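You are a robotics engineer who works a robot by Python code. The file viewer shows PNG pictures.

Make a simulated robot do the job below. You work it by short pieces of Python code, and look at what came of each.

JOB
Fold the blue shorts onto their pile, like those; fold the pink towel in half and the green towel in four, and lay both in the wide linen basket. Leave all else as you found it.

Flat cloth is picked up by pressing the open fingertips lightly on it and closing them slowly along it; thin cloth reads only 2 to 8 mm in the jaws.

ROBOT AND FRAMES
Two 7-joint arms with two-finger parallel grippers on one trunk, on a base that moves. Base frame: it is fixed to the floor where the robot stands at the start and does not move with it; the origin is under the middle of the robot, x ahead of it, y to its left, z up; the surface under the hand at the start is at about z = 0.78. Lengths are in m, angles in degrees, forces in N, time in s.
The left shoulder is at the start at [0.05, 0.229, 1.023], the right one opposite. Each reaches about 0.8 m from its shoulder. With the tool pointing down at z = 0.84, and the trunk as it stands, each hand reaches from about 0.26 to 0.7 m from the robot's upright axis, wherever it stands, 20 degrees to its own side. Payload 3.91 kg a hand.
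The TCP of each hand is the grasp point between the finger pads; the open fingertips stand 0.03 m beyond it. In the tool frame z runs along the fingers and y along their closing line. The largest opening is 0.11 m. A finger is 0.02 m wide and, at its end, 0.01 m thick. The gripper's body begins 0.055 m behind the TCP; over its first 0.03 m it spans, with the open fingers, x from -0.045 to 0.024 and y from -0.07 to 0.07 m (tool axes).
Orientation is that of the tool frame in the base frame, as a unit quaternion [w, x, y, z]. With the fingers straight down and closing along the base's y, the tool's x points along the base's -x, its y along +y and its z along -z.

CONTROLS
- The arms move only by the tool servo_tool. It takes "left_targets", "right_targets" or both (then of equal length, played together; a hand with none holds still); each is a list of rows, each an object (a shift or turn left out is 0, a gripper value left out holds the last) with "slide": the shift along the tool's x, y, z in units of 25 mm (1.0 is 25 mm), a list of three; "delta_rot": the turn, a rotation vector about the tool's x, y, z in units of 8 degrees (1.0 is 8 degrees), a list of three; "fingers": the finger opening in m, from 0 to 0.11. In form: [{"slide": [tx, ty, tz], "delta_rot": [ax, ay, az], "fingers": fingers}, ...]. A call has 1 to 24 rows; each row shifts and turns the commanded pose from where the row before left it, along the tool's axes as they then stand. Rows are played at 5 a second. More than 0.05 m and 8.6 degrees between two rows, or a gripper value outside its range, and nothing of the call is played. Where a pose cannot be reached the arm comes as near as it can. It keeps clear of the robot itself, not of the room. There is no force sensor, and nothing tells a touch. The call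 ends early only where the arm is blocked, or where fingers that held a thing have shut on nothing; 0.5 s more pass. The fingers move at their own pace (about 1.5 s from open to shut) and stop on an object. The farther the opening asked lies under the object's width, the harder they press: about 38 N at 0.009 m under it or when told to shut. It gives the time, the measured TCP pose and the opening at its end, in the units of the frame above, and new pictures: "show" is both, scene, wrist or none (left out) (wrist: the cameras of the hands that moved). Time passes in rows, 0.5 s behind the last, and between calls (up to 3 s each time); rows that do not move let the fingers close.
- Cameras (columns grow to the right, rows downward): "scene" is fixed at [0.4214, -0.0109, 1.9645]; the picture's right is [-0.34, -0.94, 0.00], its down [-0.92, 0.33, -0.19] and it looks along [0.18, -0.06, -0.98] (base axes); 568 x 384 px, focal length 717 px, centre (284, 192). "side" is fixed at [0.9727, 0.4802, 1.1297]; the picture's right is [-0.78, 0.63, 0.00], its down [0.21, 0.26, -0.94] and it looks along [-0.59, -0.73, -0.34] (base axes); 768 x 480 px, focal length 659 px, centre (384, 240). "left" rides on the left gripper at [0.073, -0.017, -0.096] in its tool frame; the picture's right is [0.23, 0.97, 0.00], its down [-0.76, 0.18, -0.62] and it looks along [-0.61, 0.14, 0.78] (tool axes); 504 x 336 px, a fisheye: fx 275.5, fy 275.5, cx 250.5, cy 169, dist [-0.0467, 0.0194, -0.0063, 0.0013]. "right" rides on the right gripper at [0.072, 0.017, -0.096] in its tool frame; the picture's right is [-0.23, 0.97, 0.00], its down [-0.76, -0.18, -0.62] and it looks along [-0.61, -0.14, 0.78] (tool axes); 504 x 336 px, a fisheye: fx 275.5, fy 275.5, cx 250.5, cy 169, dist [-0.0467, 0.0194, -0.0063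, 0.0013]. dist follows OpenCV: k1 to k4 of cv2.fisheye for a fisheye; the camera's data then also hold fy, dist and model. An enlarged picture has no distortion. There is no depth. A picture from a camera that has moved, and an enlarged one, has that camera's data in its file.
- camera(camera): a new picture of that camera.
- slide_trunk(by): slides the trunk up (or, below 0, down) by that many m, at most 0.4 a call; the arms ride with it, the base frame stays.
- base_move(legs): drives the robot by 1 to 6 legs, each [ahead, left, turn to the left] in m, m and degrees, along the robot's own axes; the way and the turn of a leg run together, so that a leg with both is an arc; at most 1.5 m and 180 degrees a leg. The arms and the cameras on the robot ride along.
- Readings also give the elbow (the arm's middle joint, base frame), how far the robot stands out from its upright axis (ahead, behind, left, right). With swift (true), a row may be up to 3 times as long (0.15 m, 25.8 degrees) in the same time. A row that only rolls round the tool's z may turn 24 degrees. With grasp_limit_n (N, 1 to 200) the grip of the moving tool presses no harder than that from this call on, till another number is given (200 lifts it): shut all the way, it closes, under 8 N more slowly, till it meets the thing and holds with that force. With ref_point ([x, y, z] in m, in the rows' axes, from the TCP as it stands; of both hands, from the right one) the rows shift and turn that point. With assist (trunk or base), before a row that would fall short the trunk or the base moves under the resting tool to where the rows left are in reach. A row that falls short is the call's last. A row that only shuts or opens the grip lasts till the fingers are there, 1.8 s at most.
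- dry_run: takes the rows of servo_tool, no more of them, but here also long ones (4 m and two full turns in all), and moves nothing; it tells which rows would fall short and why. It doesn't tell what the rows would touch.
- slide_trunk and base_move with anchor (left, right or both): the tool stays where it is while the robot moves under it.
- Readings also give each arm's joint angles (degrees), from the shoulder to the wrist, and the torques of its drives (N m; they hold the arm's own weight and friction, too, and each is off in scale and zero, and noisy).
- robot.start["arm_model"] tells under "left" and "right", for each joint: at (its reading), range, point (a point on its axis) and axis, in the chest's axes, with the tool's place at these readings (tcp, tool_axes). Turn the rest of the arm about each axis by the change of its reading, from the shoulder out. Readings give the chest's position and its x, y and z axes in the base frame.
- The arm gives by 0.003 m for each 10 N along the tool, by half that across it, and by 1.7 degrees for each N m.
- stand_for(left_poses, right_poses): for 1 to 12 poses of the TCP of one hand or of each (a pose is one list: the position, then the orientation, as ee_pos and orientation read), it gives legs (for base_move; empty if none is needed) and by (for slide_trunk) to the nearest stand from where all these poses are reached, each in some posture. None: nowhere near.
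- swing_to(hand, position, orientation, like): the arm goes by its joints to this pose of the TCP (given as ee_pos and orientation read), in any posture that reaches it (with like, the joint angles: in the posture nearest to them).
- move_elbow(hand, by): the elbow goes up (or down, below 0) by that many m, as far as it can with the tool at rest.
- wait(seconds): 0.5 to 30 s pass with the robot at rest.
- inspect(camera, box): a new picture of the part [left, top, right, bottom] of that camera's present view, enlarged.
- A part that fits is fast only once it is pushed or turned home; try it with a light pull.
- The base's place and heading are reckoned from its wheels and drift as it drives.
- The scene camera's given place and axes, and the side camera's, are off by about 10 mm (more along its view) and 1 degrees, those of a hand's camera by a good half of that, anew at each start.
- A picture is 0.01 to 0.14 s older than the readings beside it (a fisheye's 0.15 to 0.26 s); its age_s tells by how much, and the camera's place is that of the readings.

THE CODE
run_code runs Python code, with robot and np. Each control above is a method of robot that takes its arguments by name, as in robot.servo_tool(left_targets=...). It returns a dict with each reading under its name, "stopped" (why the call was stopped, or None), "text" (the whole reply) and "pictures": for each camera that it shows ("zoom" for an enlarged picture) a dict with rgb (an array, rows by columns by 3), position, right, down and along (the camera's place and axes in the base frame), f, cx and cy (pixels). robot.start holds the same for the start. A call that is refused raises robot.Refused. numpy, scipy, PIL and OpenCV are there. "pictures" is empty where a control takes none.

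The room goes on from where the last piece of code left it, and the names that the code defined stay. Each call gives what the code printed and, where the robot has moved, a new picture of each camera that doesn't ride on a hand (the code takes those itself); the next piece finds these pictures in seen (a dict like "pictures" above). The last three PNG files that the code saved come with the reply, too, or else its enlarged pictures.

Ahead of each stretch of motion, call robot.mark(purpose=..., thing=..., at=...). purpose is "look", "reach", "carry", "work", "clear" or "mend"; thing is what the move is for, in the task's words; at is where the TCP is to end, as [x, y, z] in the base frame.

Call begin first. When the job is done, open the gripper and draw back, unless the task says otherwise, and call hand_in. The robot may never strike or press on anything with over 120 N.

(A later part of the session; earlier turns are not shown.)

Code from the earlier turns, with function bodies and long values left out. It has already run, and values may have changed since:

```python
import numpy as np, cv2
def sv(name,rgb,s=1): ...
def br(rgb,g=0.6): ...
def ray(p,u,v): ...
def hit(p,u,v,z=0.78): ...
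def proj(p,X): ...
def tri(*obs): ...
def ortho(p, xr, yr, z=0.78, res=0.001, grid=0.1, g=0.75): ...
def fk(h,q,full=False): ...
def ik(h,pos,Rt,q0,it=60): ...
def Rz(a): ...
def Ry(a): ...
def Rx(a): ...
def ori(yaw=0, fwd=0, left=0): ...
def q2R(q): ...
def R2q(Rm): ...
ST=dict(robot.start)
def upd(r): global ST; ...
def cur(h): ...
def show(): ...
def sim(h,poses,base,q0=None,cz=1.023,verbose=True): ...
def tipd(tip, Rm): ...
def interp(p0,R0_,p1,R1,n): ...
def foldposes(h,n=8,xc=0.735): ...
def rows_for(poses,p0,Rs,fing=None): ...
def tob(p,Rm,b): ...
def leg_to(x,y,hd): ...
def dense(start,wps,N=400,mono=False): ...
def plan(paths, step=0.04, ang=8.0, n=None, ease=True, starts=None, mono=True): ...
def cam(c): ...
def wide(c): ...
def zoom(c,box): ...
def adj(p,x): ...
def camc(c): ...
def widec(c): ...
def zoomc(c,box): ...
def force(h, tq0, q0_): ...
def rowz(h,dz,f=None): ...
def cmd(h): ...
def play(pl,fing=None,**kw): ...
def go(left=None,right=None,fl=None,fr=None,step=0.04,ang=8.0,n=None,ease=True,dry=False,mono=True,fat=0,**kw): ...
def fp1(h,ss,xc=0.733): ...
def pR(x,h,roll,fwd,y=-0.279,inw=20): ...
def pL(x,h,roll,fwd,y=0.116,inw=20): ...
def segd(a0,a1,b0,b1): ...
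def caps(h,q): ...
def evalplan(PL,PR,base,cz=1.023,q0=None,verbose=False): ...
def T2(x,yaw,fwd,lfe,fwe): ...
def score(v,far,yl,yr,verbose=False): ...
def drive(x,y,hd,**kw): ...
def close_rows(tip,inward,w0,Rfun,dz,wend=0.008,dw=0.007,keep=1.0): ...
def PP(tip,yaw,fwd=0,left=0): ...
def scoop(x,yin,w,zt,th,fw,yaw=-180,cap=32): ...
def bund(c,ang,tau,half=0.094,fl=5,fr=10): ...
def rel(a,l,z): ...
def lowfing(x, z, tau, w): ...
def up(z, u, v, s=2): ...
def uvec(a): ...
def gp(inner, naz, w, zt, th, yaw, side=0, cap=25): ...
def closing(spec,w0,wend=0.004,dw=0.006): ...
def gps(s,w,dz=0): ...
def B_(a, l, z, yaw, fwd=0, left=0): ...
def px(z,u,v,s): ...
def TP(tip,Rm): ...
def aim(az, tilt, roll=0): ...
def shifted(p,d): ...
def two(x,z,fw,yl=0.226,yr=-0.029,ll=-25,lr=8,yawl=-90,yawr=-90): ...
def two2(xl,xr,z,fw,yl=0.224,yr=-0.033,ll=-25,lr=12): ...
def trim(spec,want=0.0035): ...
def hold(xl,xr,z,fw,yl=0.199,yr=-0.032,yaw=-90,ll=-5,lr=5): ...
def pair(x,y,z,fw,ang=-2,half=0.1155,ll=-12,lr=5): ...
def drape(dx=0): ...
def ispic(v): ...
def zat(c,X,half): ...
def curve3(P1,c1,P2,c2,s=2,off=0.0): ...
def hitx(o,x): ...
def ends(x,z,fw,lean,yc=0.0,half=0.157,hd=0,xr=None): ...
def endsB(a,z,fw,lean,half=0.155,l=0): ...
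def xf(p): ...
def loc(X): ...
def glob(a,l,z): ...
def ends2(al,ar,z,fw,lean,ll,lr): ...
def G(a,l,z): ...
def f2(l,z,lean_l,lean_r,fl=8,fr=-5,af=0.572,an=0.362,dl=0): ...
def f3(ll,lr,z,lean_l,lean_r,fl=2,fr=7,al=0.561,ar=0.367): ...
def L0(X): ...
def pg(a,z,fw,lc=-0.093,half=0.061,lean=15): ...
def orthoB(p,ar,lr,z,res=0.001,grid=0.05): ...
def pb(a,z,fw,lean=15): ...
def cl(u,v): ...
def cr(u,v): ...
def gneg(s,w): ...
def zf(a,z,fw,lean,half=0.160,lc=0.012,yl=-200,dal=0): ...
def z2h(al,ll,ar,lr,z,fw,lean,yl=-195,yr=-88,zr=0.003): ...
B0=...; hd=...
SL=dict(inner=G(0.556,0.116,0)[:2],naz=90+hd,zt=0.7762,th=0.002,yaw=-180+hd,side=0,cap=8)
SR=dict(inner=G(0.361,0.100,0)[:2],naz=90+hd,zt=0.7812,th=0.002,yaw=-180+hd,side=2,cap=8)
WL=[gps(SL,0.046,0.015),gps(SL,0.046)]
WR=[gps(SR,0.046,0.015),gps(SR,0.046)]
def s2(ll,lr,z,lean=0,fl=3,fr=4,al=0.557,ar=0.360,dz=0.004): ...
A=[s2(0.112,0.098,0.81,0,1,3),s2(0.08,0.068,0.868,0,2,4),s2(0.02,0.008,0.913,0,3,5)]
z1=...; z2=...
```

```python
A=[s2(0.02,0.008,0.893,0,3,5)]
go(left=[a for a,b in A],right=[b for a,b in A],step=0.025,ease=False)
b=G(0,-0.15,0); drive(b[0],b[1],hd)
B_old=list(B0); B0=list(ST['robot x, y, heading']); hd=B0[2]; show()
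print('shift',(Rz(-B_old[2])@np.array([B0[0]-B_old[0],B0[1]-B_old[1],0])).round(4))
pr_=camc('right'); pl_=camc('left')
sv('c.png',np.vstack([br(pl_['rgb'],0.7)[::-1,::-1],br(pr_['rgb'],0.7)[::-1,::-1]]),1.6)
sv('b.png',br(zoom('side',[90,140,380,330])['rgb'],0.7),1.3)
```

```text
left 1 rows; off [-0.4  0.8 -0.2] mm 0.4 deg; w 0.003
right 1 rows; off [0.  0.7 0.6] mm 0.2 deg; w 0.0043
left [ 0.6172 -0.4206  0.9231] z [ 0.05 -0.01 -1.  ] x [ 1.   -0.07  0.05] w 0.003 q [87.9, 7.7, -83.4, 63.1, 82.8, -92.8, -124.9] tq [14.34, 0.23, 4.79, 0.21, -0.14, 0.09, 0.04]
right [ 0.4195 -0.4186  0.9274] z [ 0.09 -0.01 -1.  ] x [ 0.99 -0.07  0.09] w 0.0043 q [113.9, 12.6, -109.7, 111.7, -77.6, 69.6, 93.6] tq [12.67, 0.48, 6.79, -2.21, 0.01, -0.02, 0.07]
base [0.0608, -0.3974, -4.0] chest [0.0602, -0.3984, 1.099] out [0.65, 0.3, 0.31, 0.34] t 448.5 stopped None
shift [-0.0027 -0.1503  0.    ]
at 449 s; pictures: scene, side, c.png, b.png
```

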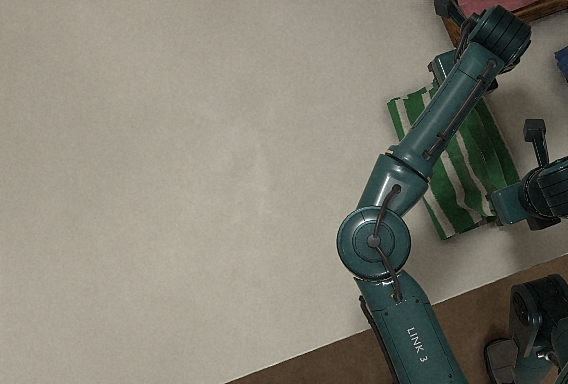

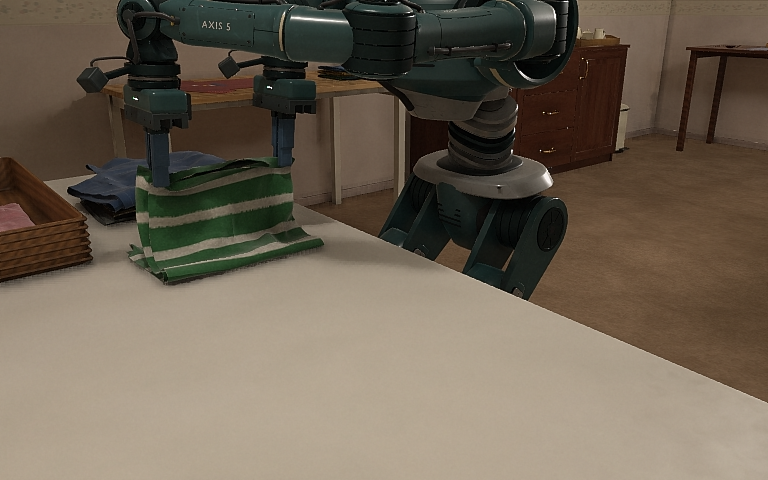

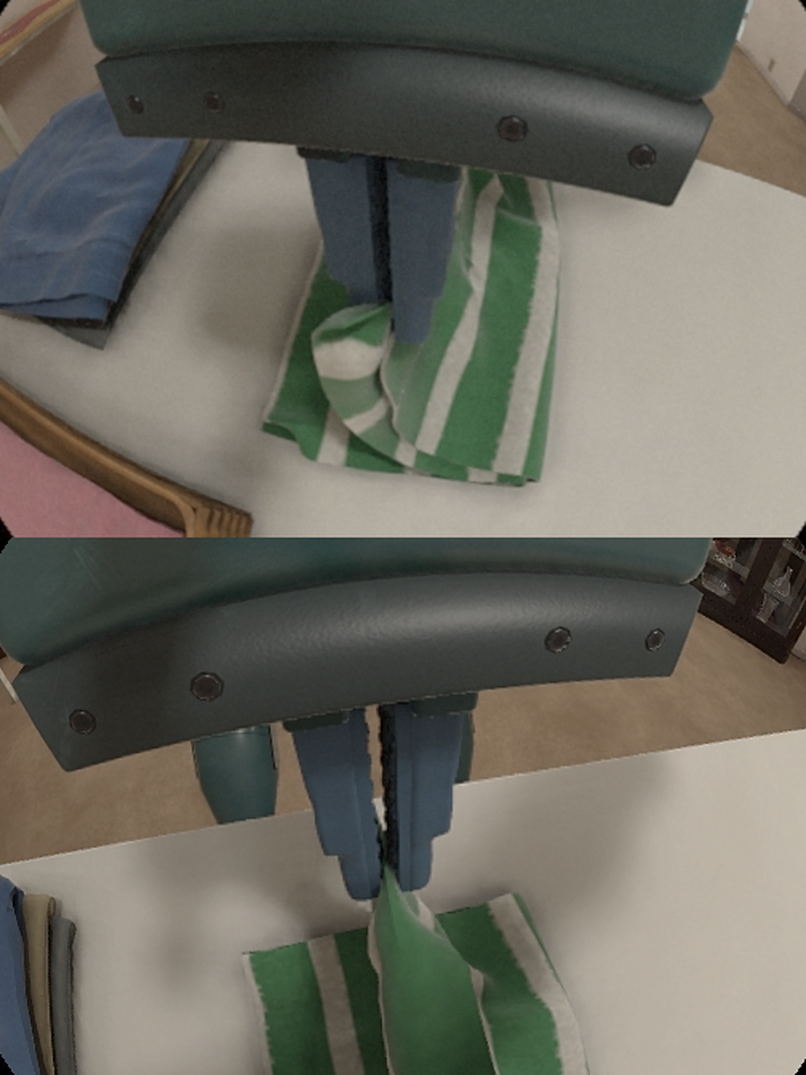

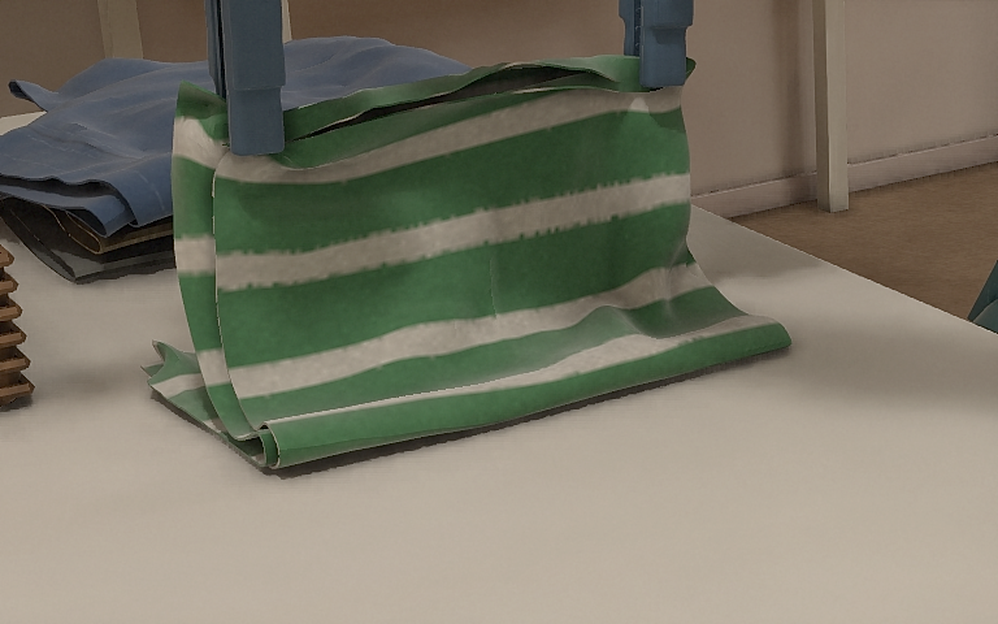

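```python
z1=zat('left',G(0.56,0.02,0.785),120); z2=zat('right',G(0.37,0.02,0.785),130)
sv('a.png',orthoB(z1,(0.46,0.66),(-0.12,0.16),0.781,res=0.0003,grid=0.02)); sv('b.png',orthoB(z2,(0.30,0.46),(-0.12,0.16),0.786,res=0.0003,grid=0.02))
```

```text
at 449 s; pictures: a.png, b.png
```

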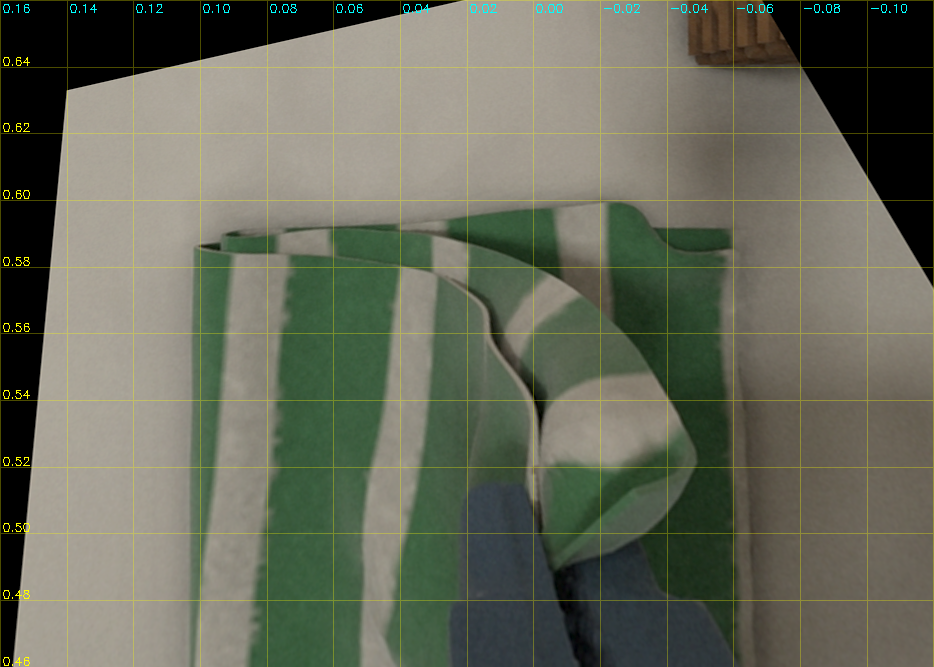

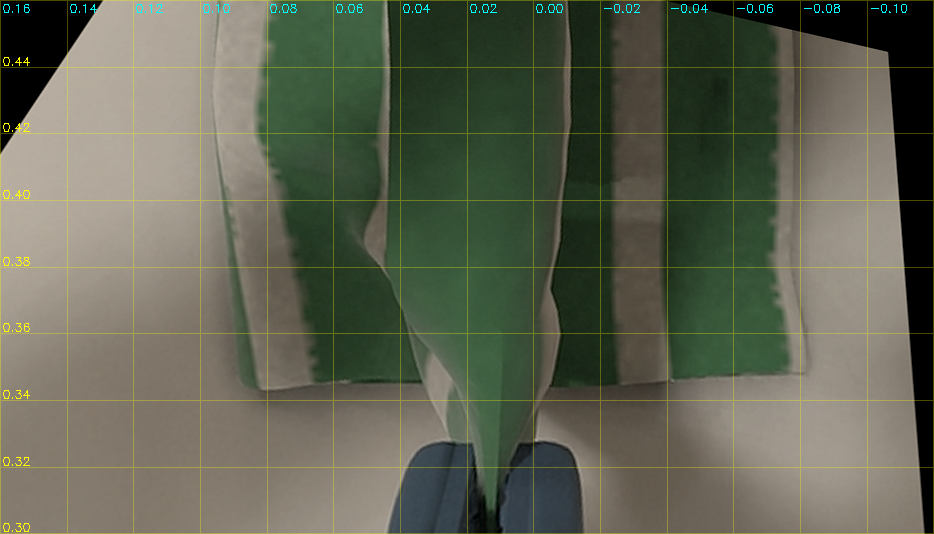

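```python
k=dict(al=0.566,ar=0.368)
A=[s2(-0.028,-0.042,0.842,0,4,4,al=0.562,ar=0.365),s2(-0.054,-0.070,0.799,0,4,3,**k),s2(-0.030,-0.054,0.792,0,2,2,**k)]
print(evalplan([a for a,b in A],[b for a,b in A],B0,cz=1.10,verbose=True))
if go(left=[a for a,b in A],right=[b for a,b in A],dry=True):
    robot.mark(purpose='work',thing='green towel',at=list(map(float,A[-1][0][0])))
    go(left=[a for a,b in A],right=[b for a,b in A],step=0.02)
    z1=zat('left',G(0.566,-0.025,0.79),110); z2=zat('right',G(0.368,-0.05,0.79),110)
    sv('a.png',np.hstack([br(z1['rgb'],0.6)[::-1,::-1],br(z2['rgb'],0.6)[::-1,::-1]]),1.4)
    sv('b.png',br(zoom('side',[100,180,350,320])['rgb'],0.7),1.3)
```

```text
left [ 0.617 -0.464  0.872] [  85.   -0.  -89.   55.   82.  -86. -125.] 0.0 0.0
right [ 0.42  -0.465  0.876] [ 101.   22. -108.  117.  -91.   73.   93.] 0.0 0.0
left [ 0.62  -0.491  0.829] [  81.   -8.  -90.   44.   80.  -82. -128.] 0.0 0.0
right [ 0.421 -0.493  0.833] [  95.   27. -110.  117.  -98.   72.   90.] 0.0 0.0
left [ 0.622 -0.467  0.822] [  80.   -4.  -90.   46.   81.  -83. -129.] 0.0 0.0
right [ 0.423 -0.477  0.826] [  92.   25. -108.  114.  -98.   74.   90.] 0.0 0.0
(np.float64(0.0), np.float64(0.04), np.float64(0.181), 15)
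6 rows: every row is in reach
left 9 rows; off [-0.5  0.7  0.2] mm 0.2 deg; w 0.003
right 9 rows; off [0.  0.6 0. ] mm 0.1 deg; w 0.0043
at 451 s; pictures: scene, side, a.png, b.png
```

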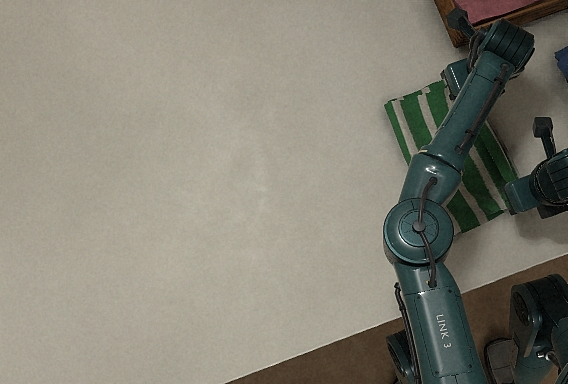

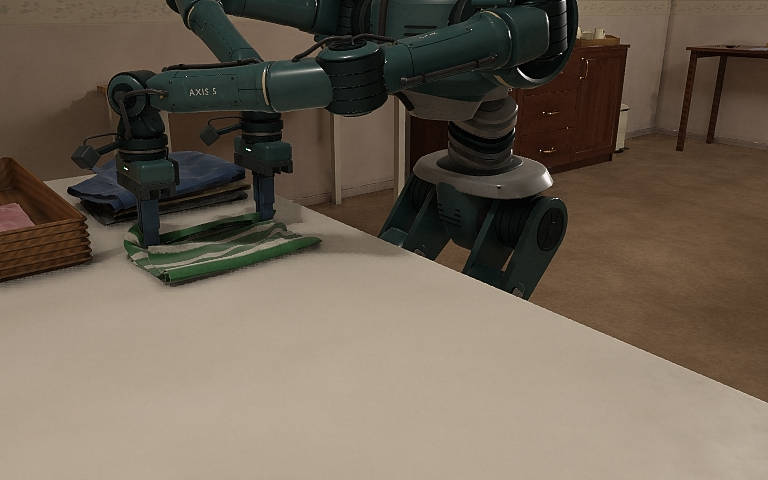

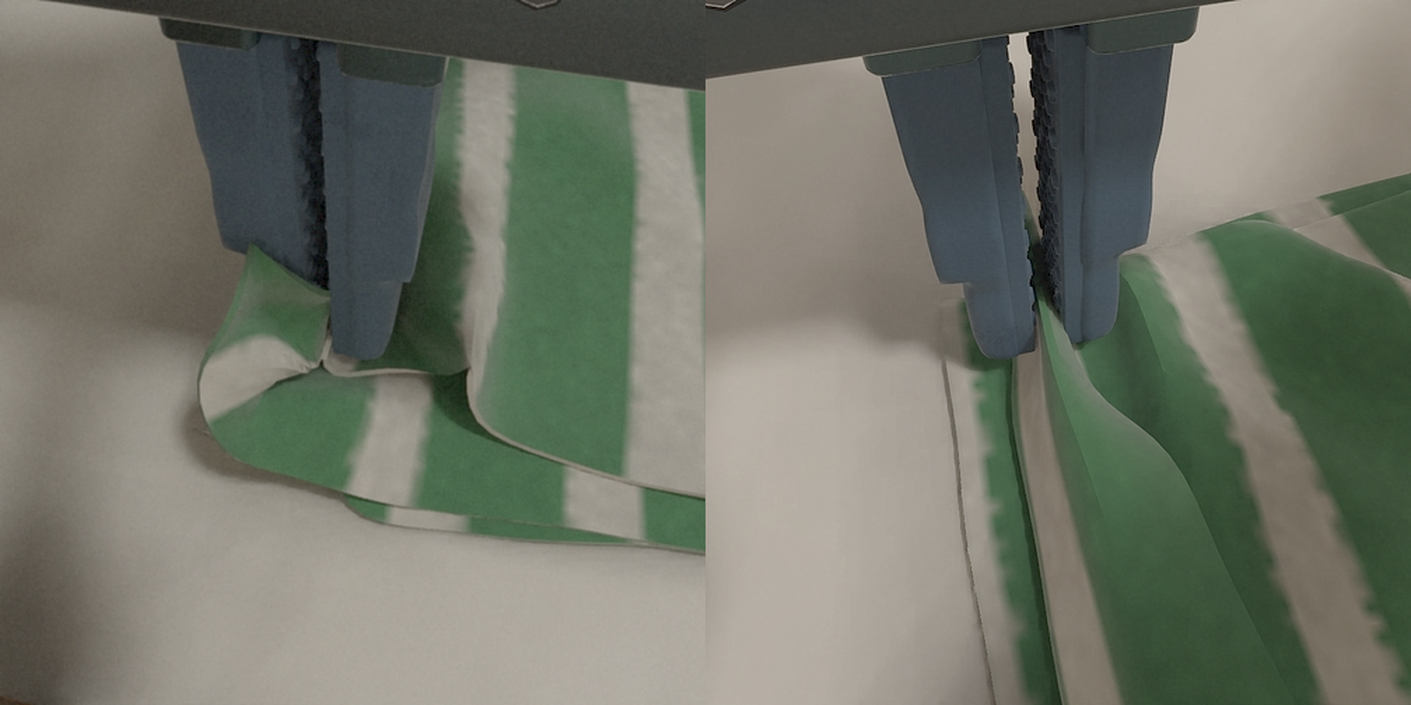

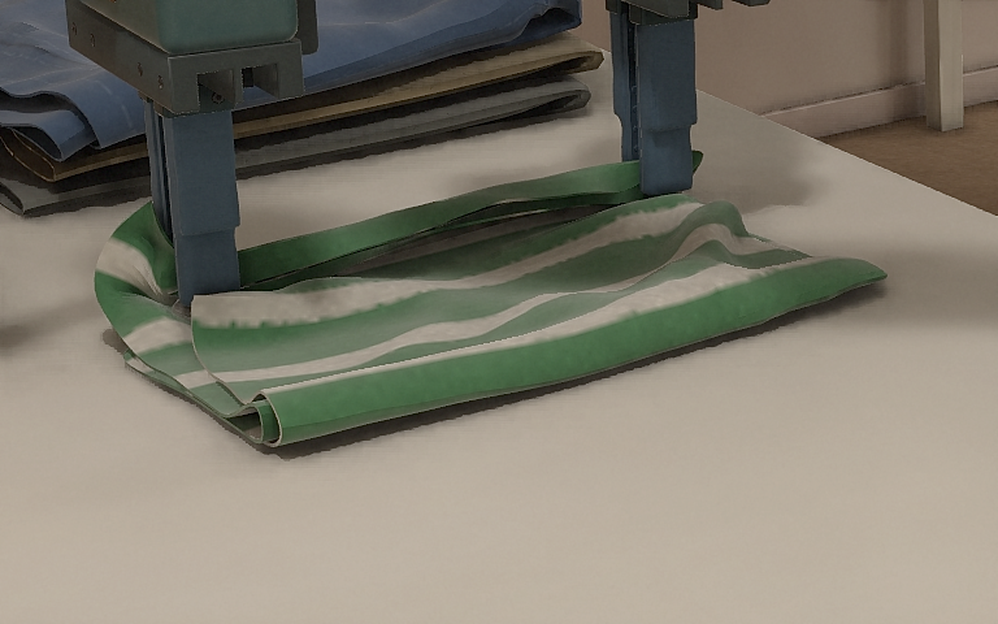

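```python
SL=dict(inner=G(0.566,-0.0275,0)[:2],naz=-90+hd,zt=0.7818,th=0.0,yaw=-180+hd,side=0,cap=18)
SR=dict(inner=G(0.368,-0.0515,0)[:2],naz=-90+hd,zt=0.7866,th=0.0,yaw=-180+hd,side=-1,cap=18)
print(gps(SR,0.05)[1][:,2].round(3))
ws=[0.004,0.004,0.013,0.022,0.031,0.040,0.048,0.05]; fs=[None,None,0.013,0.022,0.031,0.040,0.05,0.05]
pl={'left':[gps(SL,w) for w in ws],'right':[gps(SR,w) for w in ws]}
pl['left'][0]=gps(SL,0.004,0.004); pl['right'][0]=gps(SR,0.004,0.004)
t=robot.dry_run(**{h+'_targets':rows_for(pl[h],*cmd(h)) for h in pl})['text']; print(t)
if 'every row' in t:
    robot.mark(purpose='reach',thing='green towel',at=list(map(float,pl['left'][-1][0])))
    play(pl,{'left':fs,'right':fs})
    z1=zat('left',G(0.566,-0.045,0.79),110); z2=zat('right',G(0.368,-0.07,0.79),110)
    sv('a.png',np.hstack([br(z1['rgb'],0.6)[::-1,::-1],br(z2['rgb'],0.6)[::-1,::-1]]),1.4)
    sv('b.png',br(zoom('side',[100,180,350,320])['rgb'],0.7),1.3)
```

```text
[ 0.017 -0.001 -1.   ]
every row is in reach
left 8 rows; off [0.6 2.3 0.7] mm 0.4 deg; w 0.0505
right 8 rows; off [-0.4  1.   0.4] mm 0.1 deg; w 0.0505
at 453 s; pictures: scene, side, a.png, b.png
```

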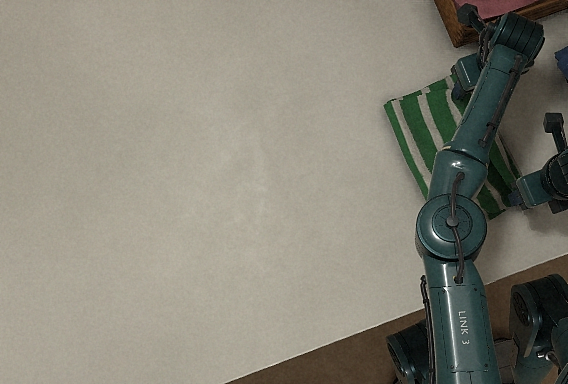

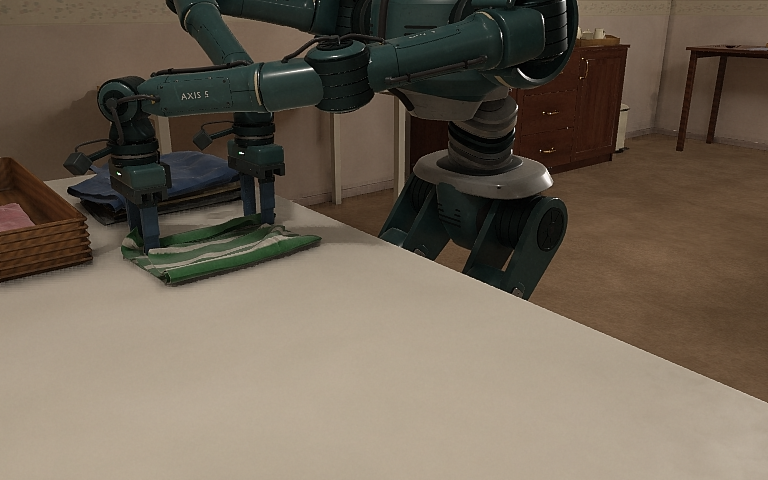

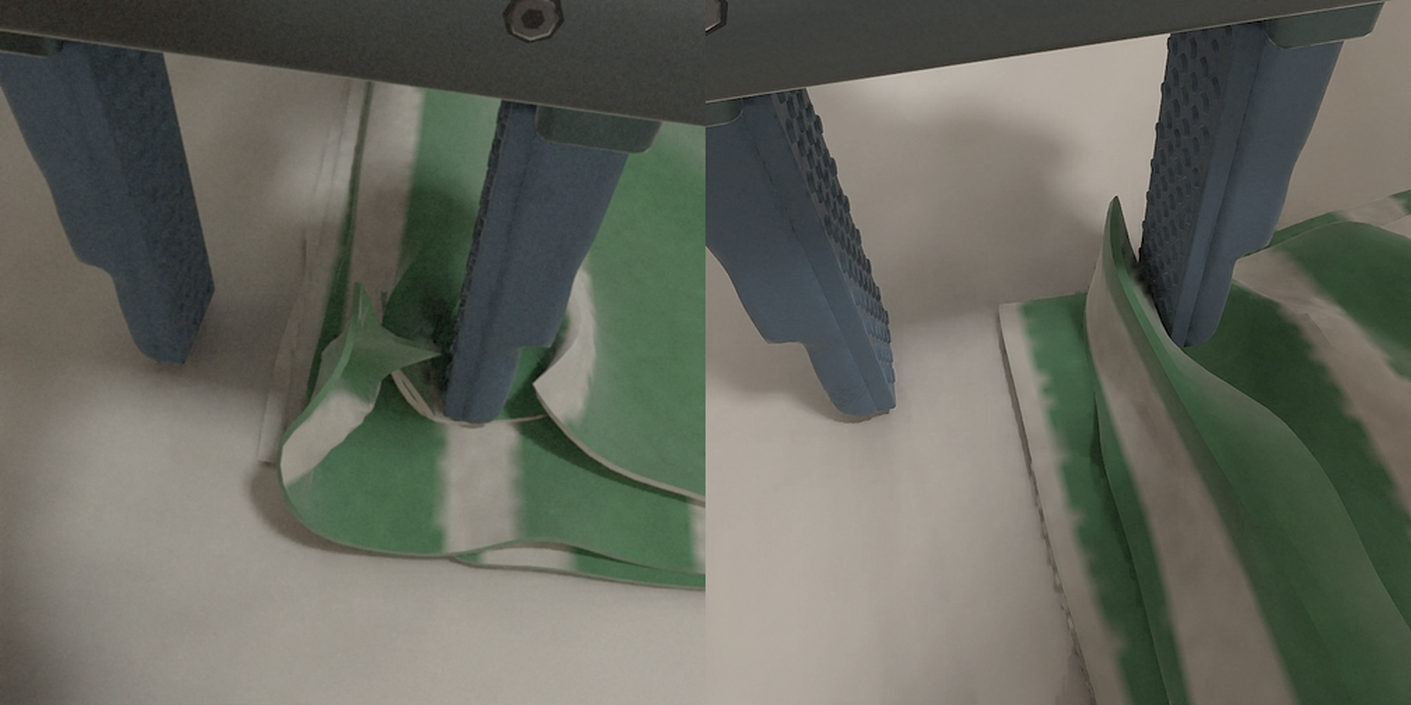

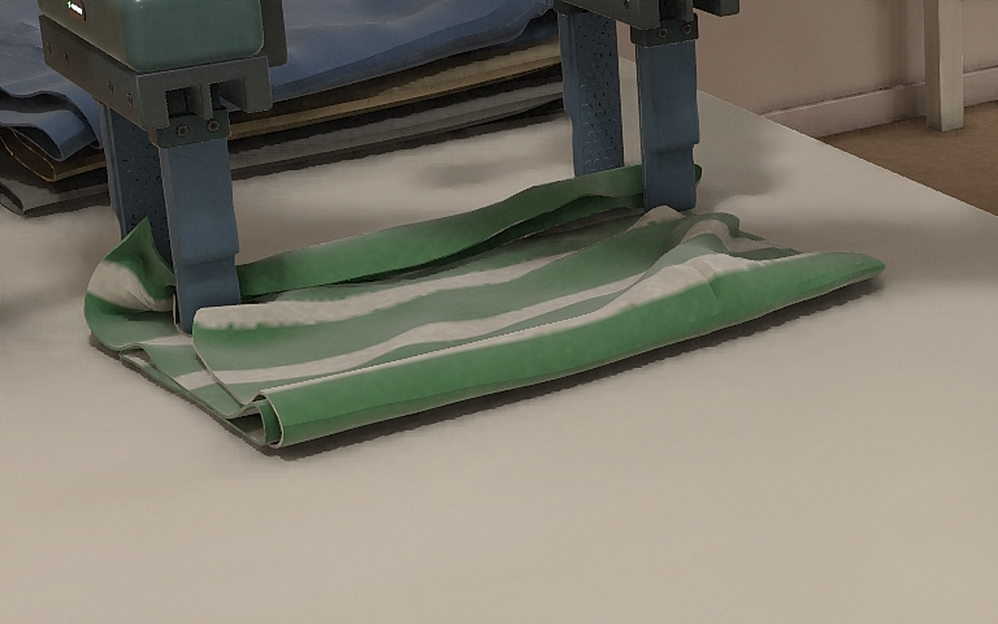

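```python
z1=zat('left',G(0.570,-0.04,0.795),50); z2=zat('right',G(0.368,-0.06,0.80),55)
sv('a.png',br(z1['rgb'],0.55)[::-1,::-1],2); sv('c.png',br(z2['rgb'],0.55)[::-1,::-1],1.6)
z3=zoom('side',[112,212,192,282]); sv('b.png',br(z3['rgb'],0.55),1.3)
```

```text
at 453 s; pictures: a.png, c.png, b.png
```

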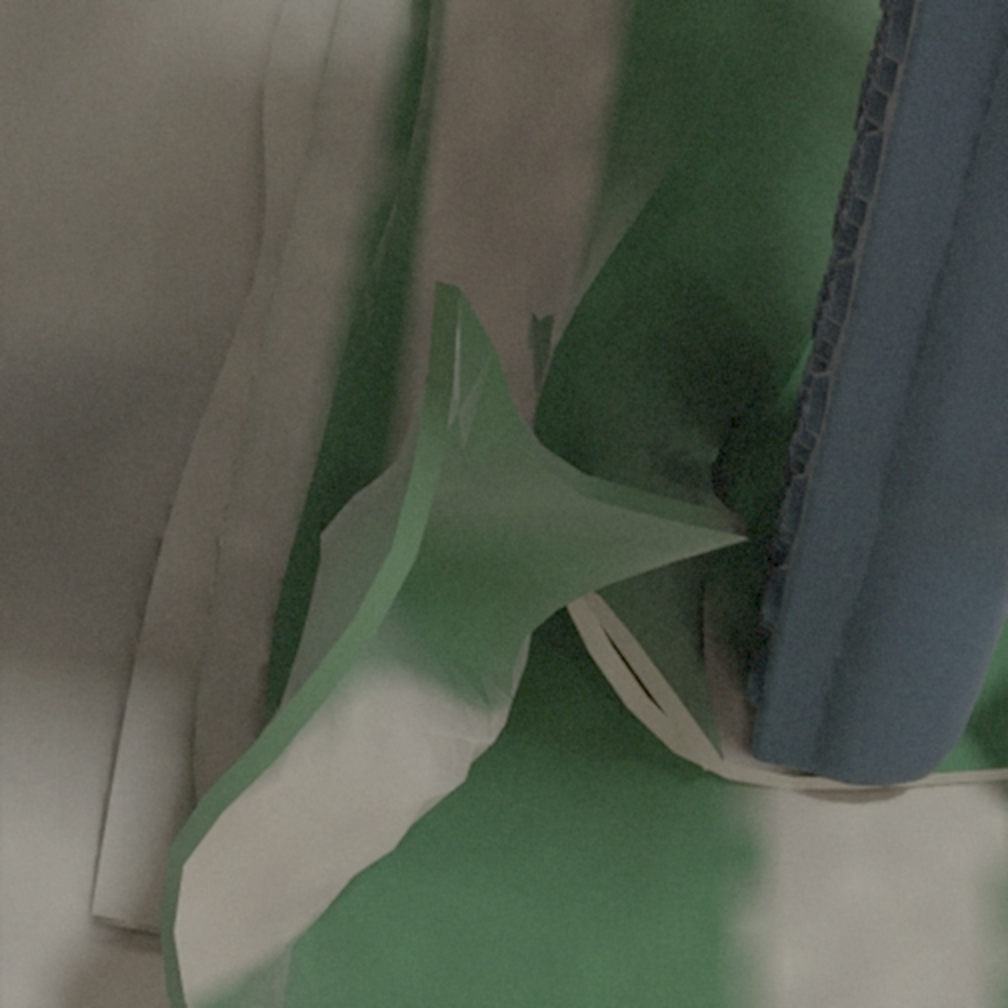

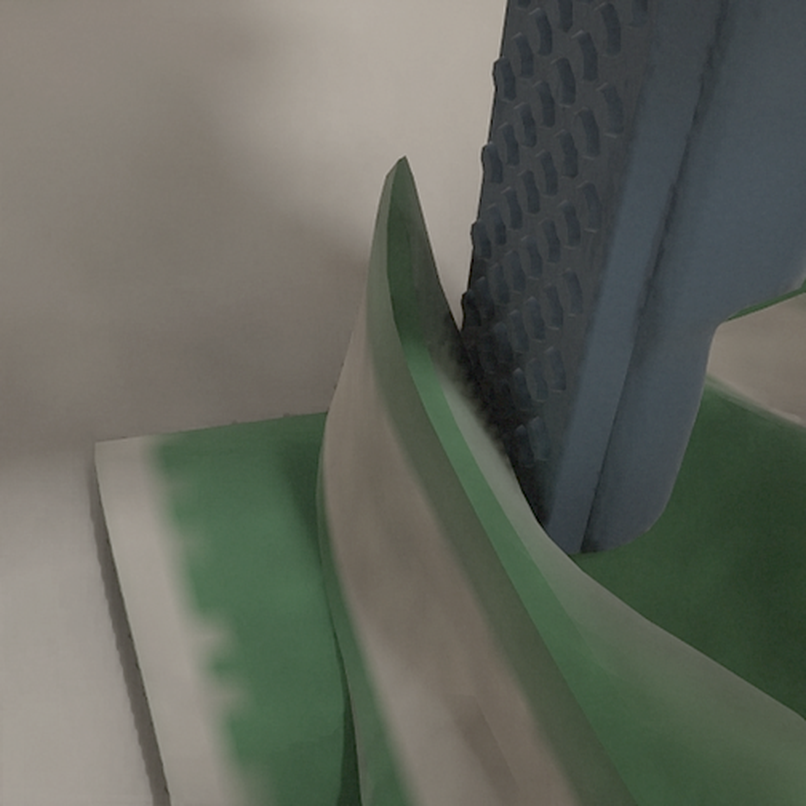

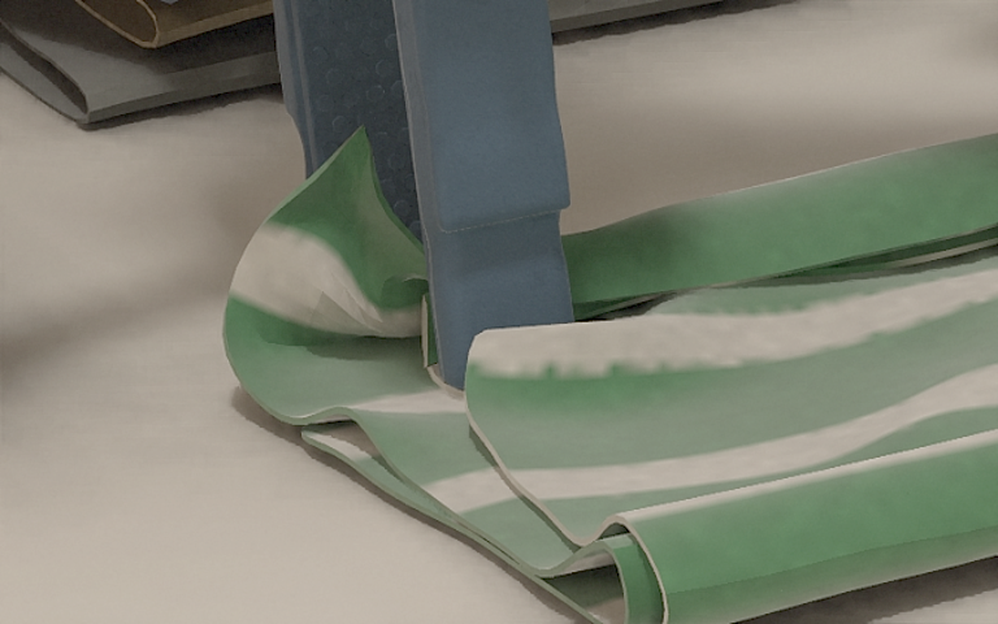

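```python
SL['zt']=0.7862; SR['zt']=0.7908
robot.mark(purpose='mend',thing='green towel',at=list(map(float,gps(SL,0.004)[0])))
ws=[0.05,0.042,0.034,0.026,0.018,0.011,0.005,0.005,0.005]; fs=[0.05,0.042,0.034,0.026,0.018,0.011,0,0,0]
play({'left':[gps(SL,w) for w in ws],'right':[gps(SR,w) for w in ws]},{'left':fs,'right':fs})
z1=zat('left',G(0.566,-0.03,0.795),85); z2=zat('right',G(0.368,-0.052,0.795),85)
sv('a.png',np.hstack([br(z1['rgb'],0.6)[::-1,::-1],br(z2['rgb'],0.6)[::-1,::-1]]),1.4)
sv('b.png',br(zoom('side',[100,180,350,320])['rgb'],0.7),1.3)
```

```text
left 9 rows; off [0.4 0.5 0.3] mm 0.3 deg; w 0.004
right 9 rows; off [-0.2  0.7  0.1] mm 0.2 deg; w 0.0045
at 455 s; pictures: scene, side, a.png, b.png
```

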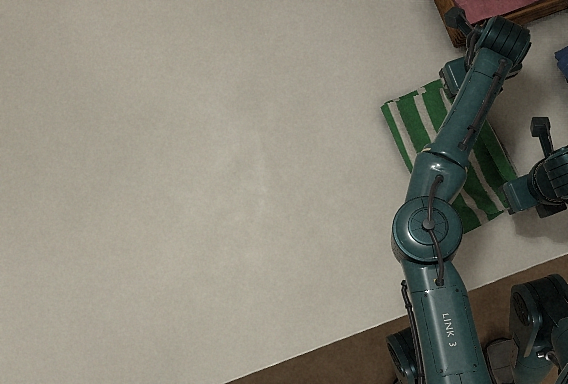

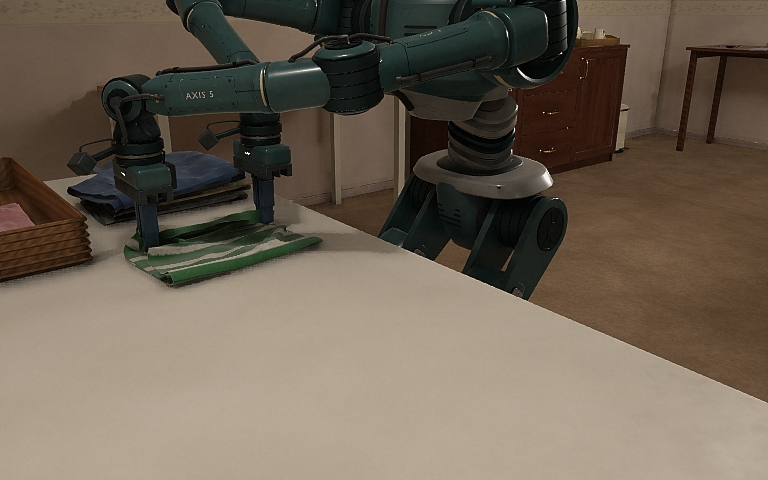

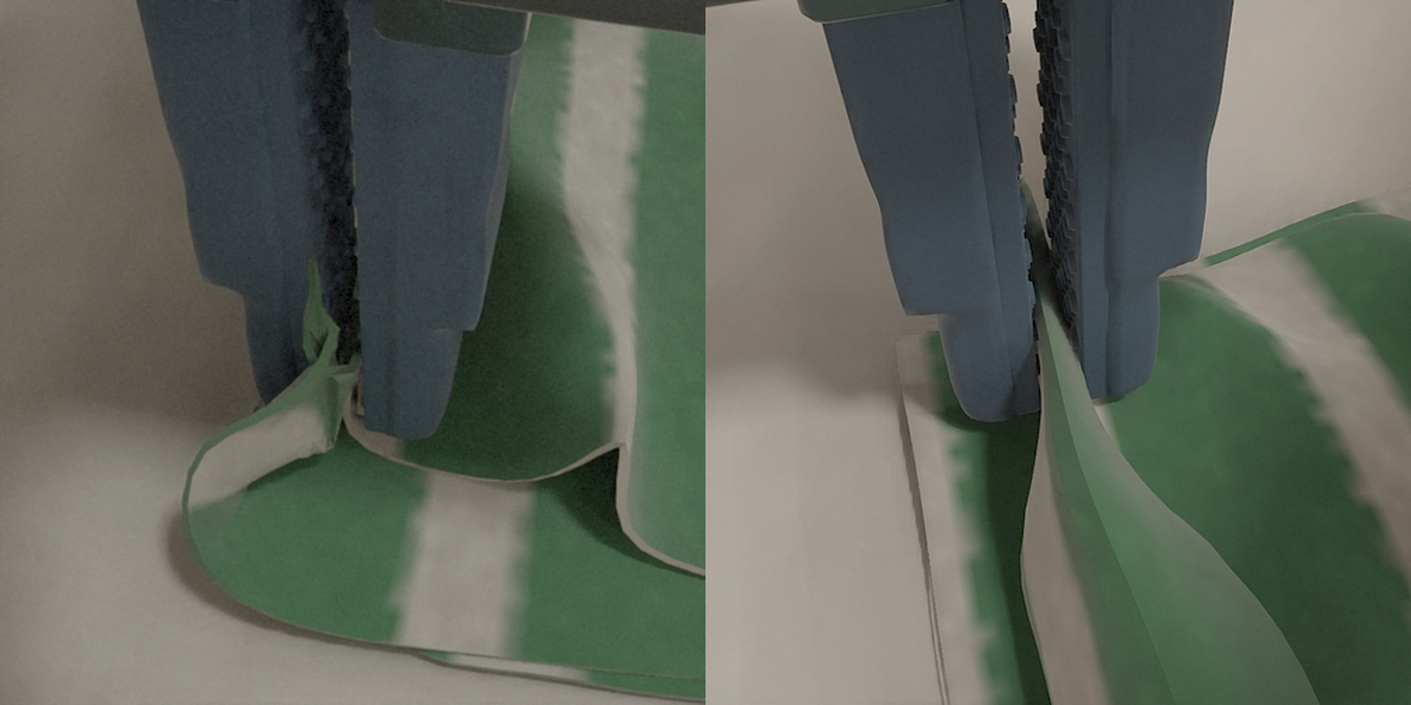

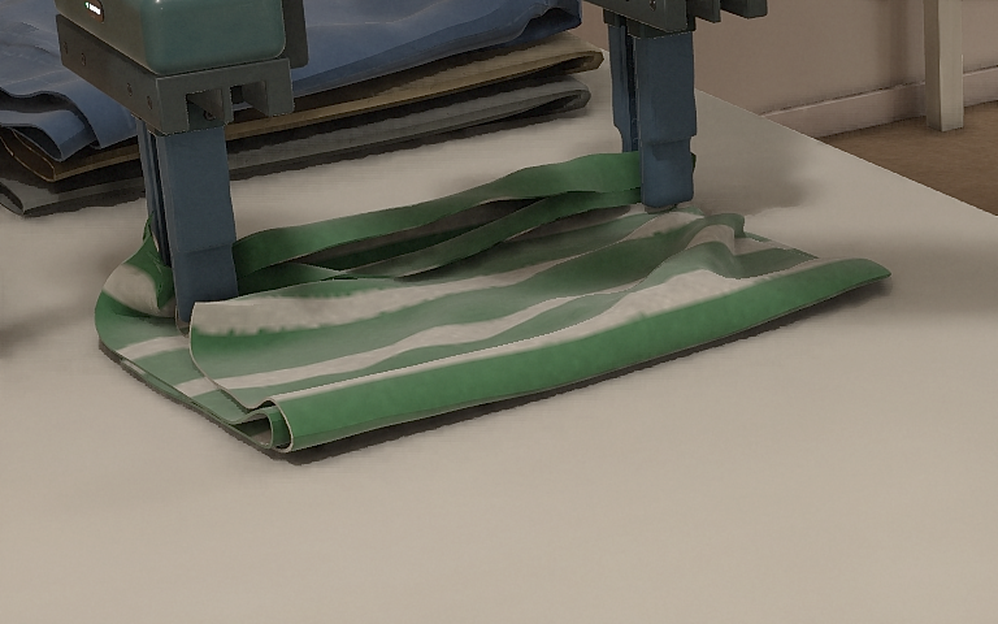

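```python
A=[s2(0.0,-0.022,0.818,0,2,3,**k),s2(0.07,0.05,0.885,0,2,4,al=0.563,ar=0.366),s2(0.135,0.113,0.927,0,2,4,al=0.560,ar=0.363)]
print(evalplan([a for a,b in A],[b for a,b in A],B0,cz=1.10))
if go(left=[a for a,b in A],right=[b for a,b in A],dry=True):
    robot.mark(purpose='mend',thing='green towel',at=list(map(float,A[-1][0][0])))
    go(left=[a for a,b in A],right=[b for a,b in A],step=0.025)
    z1=zat('left',G(0.566,0.09,0.83),120); z2=zat('right',G(0.368,0.07,0.83),120)
    sv('a.png',np.hstack([br(z1['rgb'],0.6)[::-1,::-1],br(z2['rgb'],0.6)[::-1,::-1]]),1.4)
    sv('b.png',br(zoom('side',[100,130,370,320])['rgb'],0.7),1.3)
    sv('c.png',np.vstack([orthoB(widec('left'),(0.50,0.64),(-0.12,0.16),0.781,res=0.0003,grid=0.02),orthoB(widec('right'),(0.30,0.44),(-0.12,0.16),0.786,res=0.0003,grid=0.02)]))
```

```text
(np.float64(0.0), np.float64(0.046), np.float64(0.181), 19)
8 rows: every row is in reach
left 11 rows; off [-0.3  0.2 -0.4] mm 0.4 deg; w 0.004
right 11 rows; off [-0.4  0.6 -0.6] mm 0.4 deg; w 0.0043
at 458 s; pictures: scene, side, a.png, b.png, c.png
```

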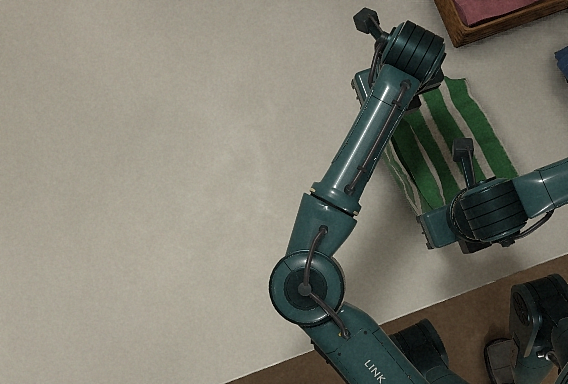

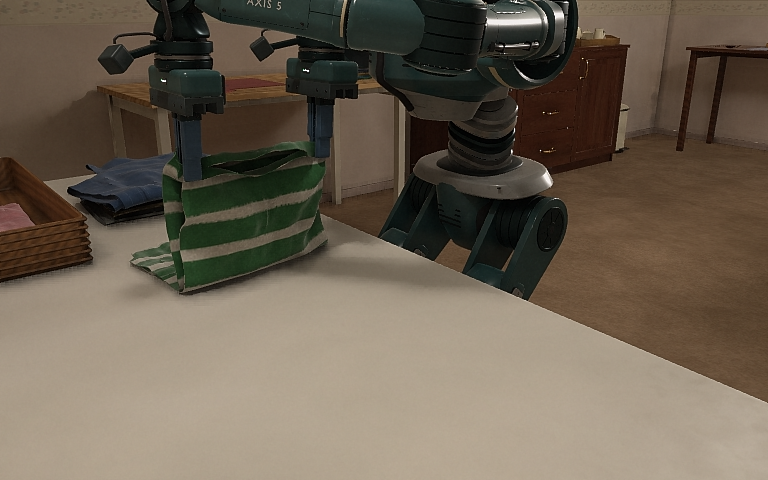

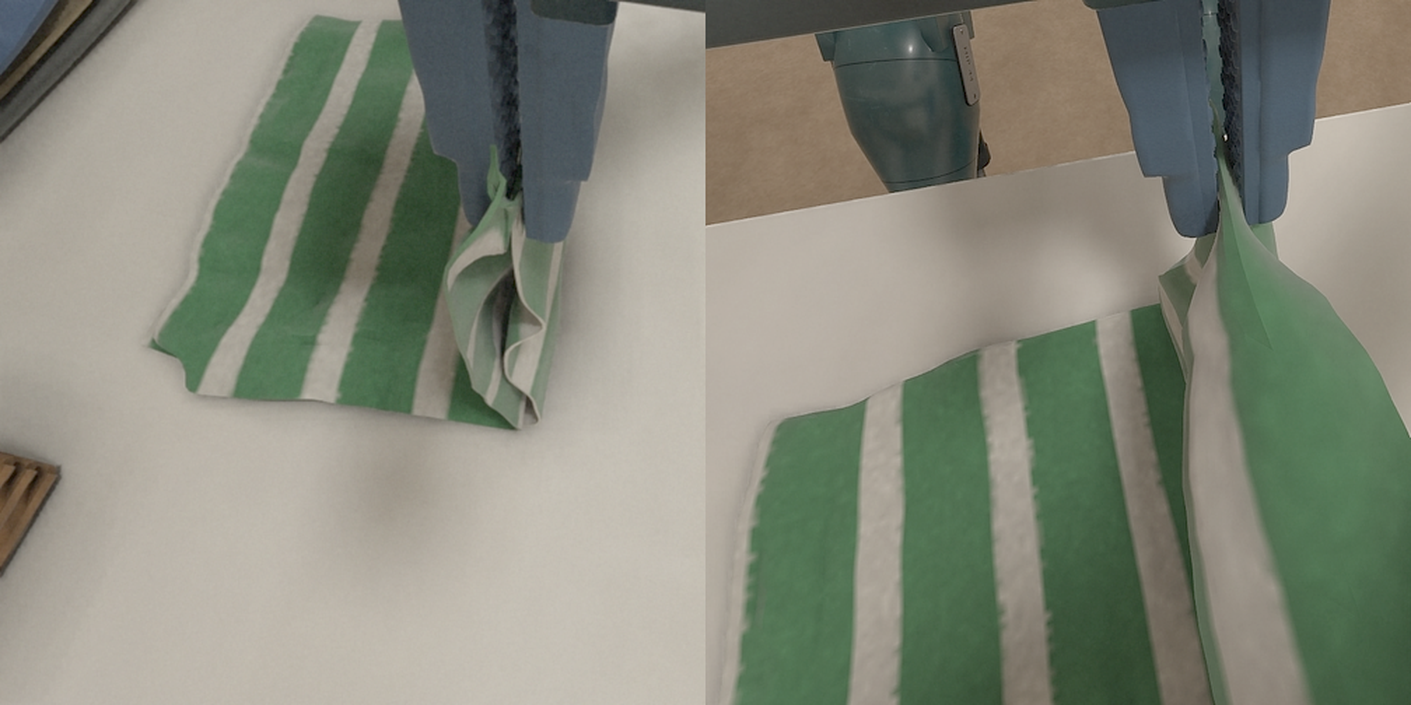

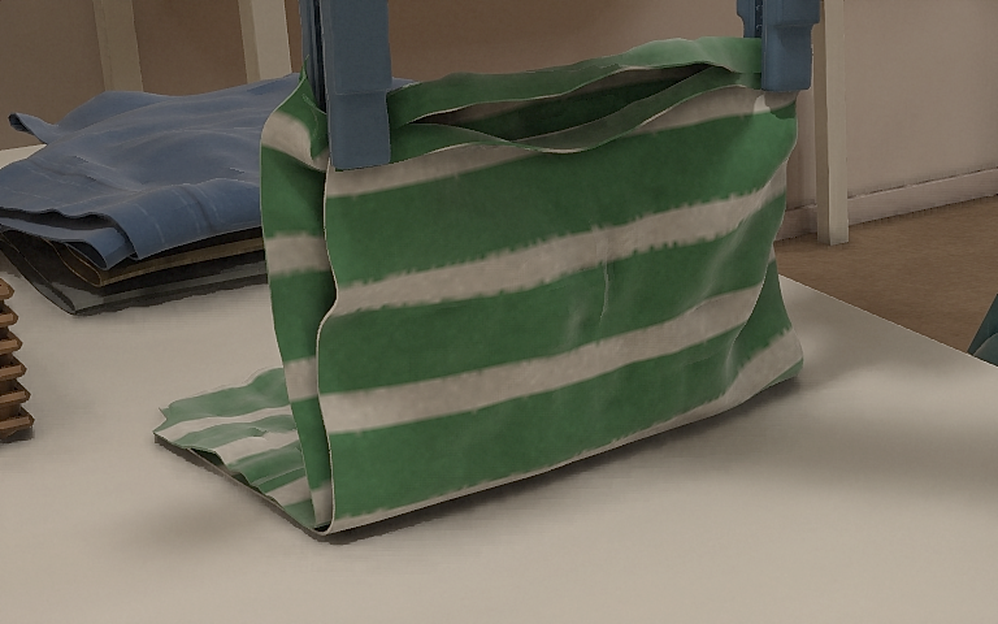

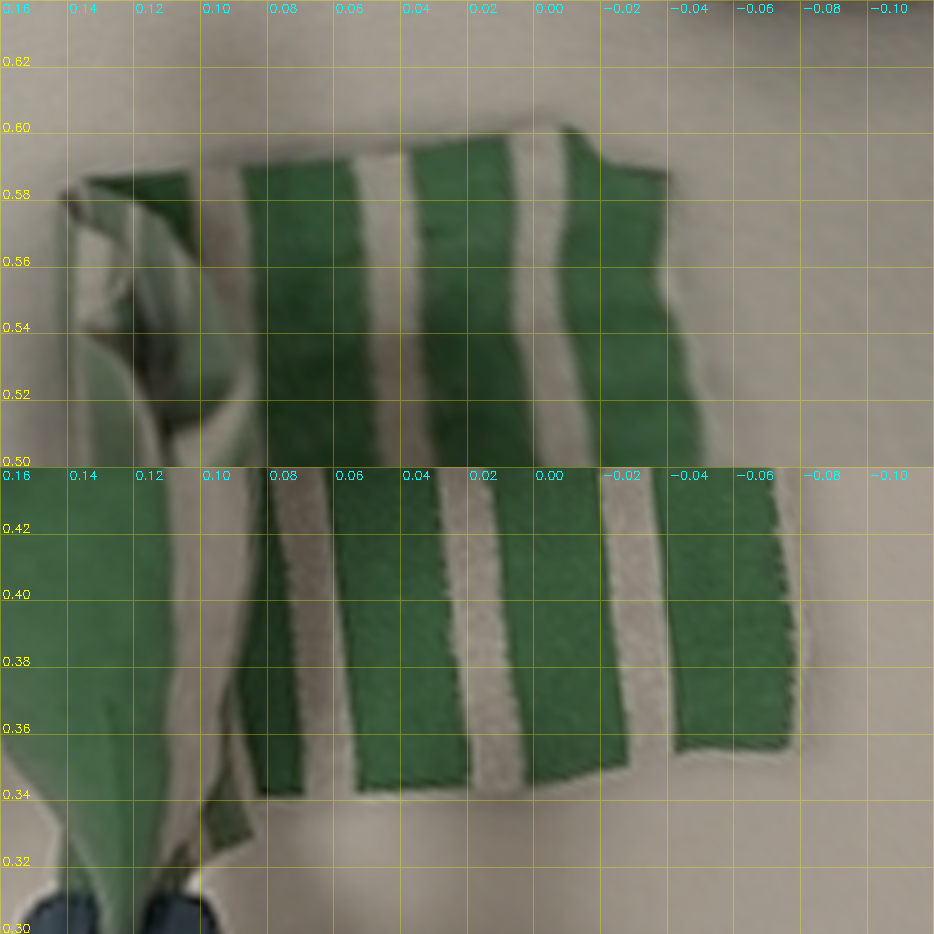

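```python
A=[s2(0.133,0.122,0.912,0,2,4,al=0.560,ar=0.363),s2(0.085,0.06,0.868,2,3,4,al=0.563,ar=0.366),s2(0.028,-0.008,0.82,8,4,3,al=0.567,ar=0.370)]
print(evalplan([a for a,b in A],[b for a,b in A],B0,cz=1.10))
if go(left=[a for a,b in A],right=[b for a,b in A],dry=True):
    robot.mark(purpose='work',thing='green towel',at=list(map(float,A[-1][0][0])))
    go(left=[a for a,b in A],right=[b for a,b in A],step=0.025)
    z1=zat('left',G(0.566,0.04,0.79),120); z2=zat('right',G(0.368,0.0,0.79),130)
    sv('a.png',np.hstack([br(z1['rgb'],0.6)[::-1,::-1],br(z2['rgb'],0.6)[::-1,::-1]]),1.4)
    sv('b.png',br(zoom('side',[100,170,370,330])['rgb'],0.7),1.3)
    sv('c.png',np.vstack([orthoB(z1,(0.50,0.64),(-0.12,0.16),0.781,res=0.0003,grid=0.02),orthoB(z2,(0.30,0.44),(-0.12,0.16),0.786,res=0.0003,grid=0.02)]))
```

```text
(np.float64(0.0), np.float64(0.045), np.float64(0.18), 16)
7 rows: every row is in reach
left 9 rows; off [ 0.1 -0.2 -0.1] mm 0.3 deg; w 0.004
right 9 rows; off [-0.6  0.6  0. ] mm 0.3 deg; w 0.0043
at 461 s; pictures: scene, side, a.png, b.png, c.png
```

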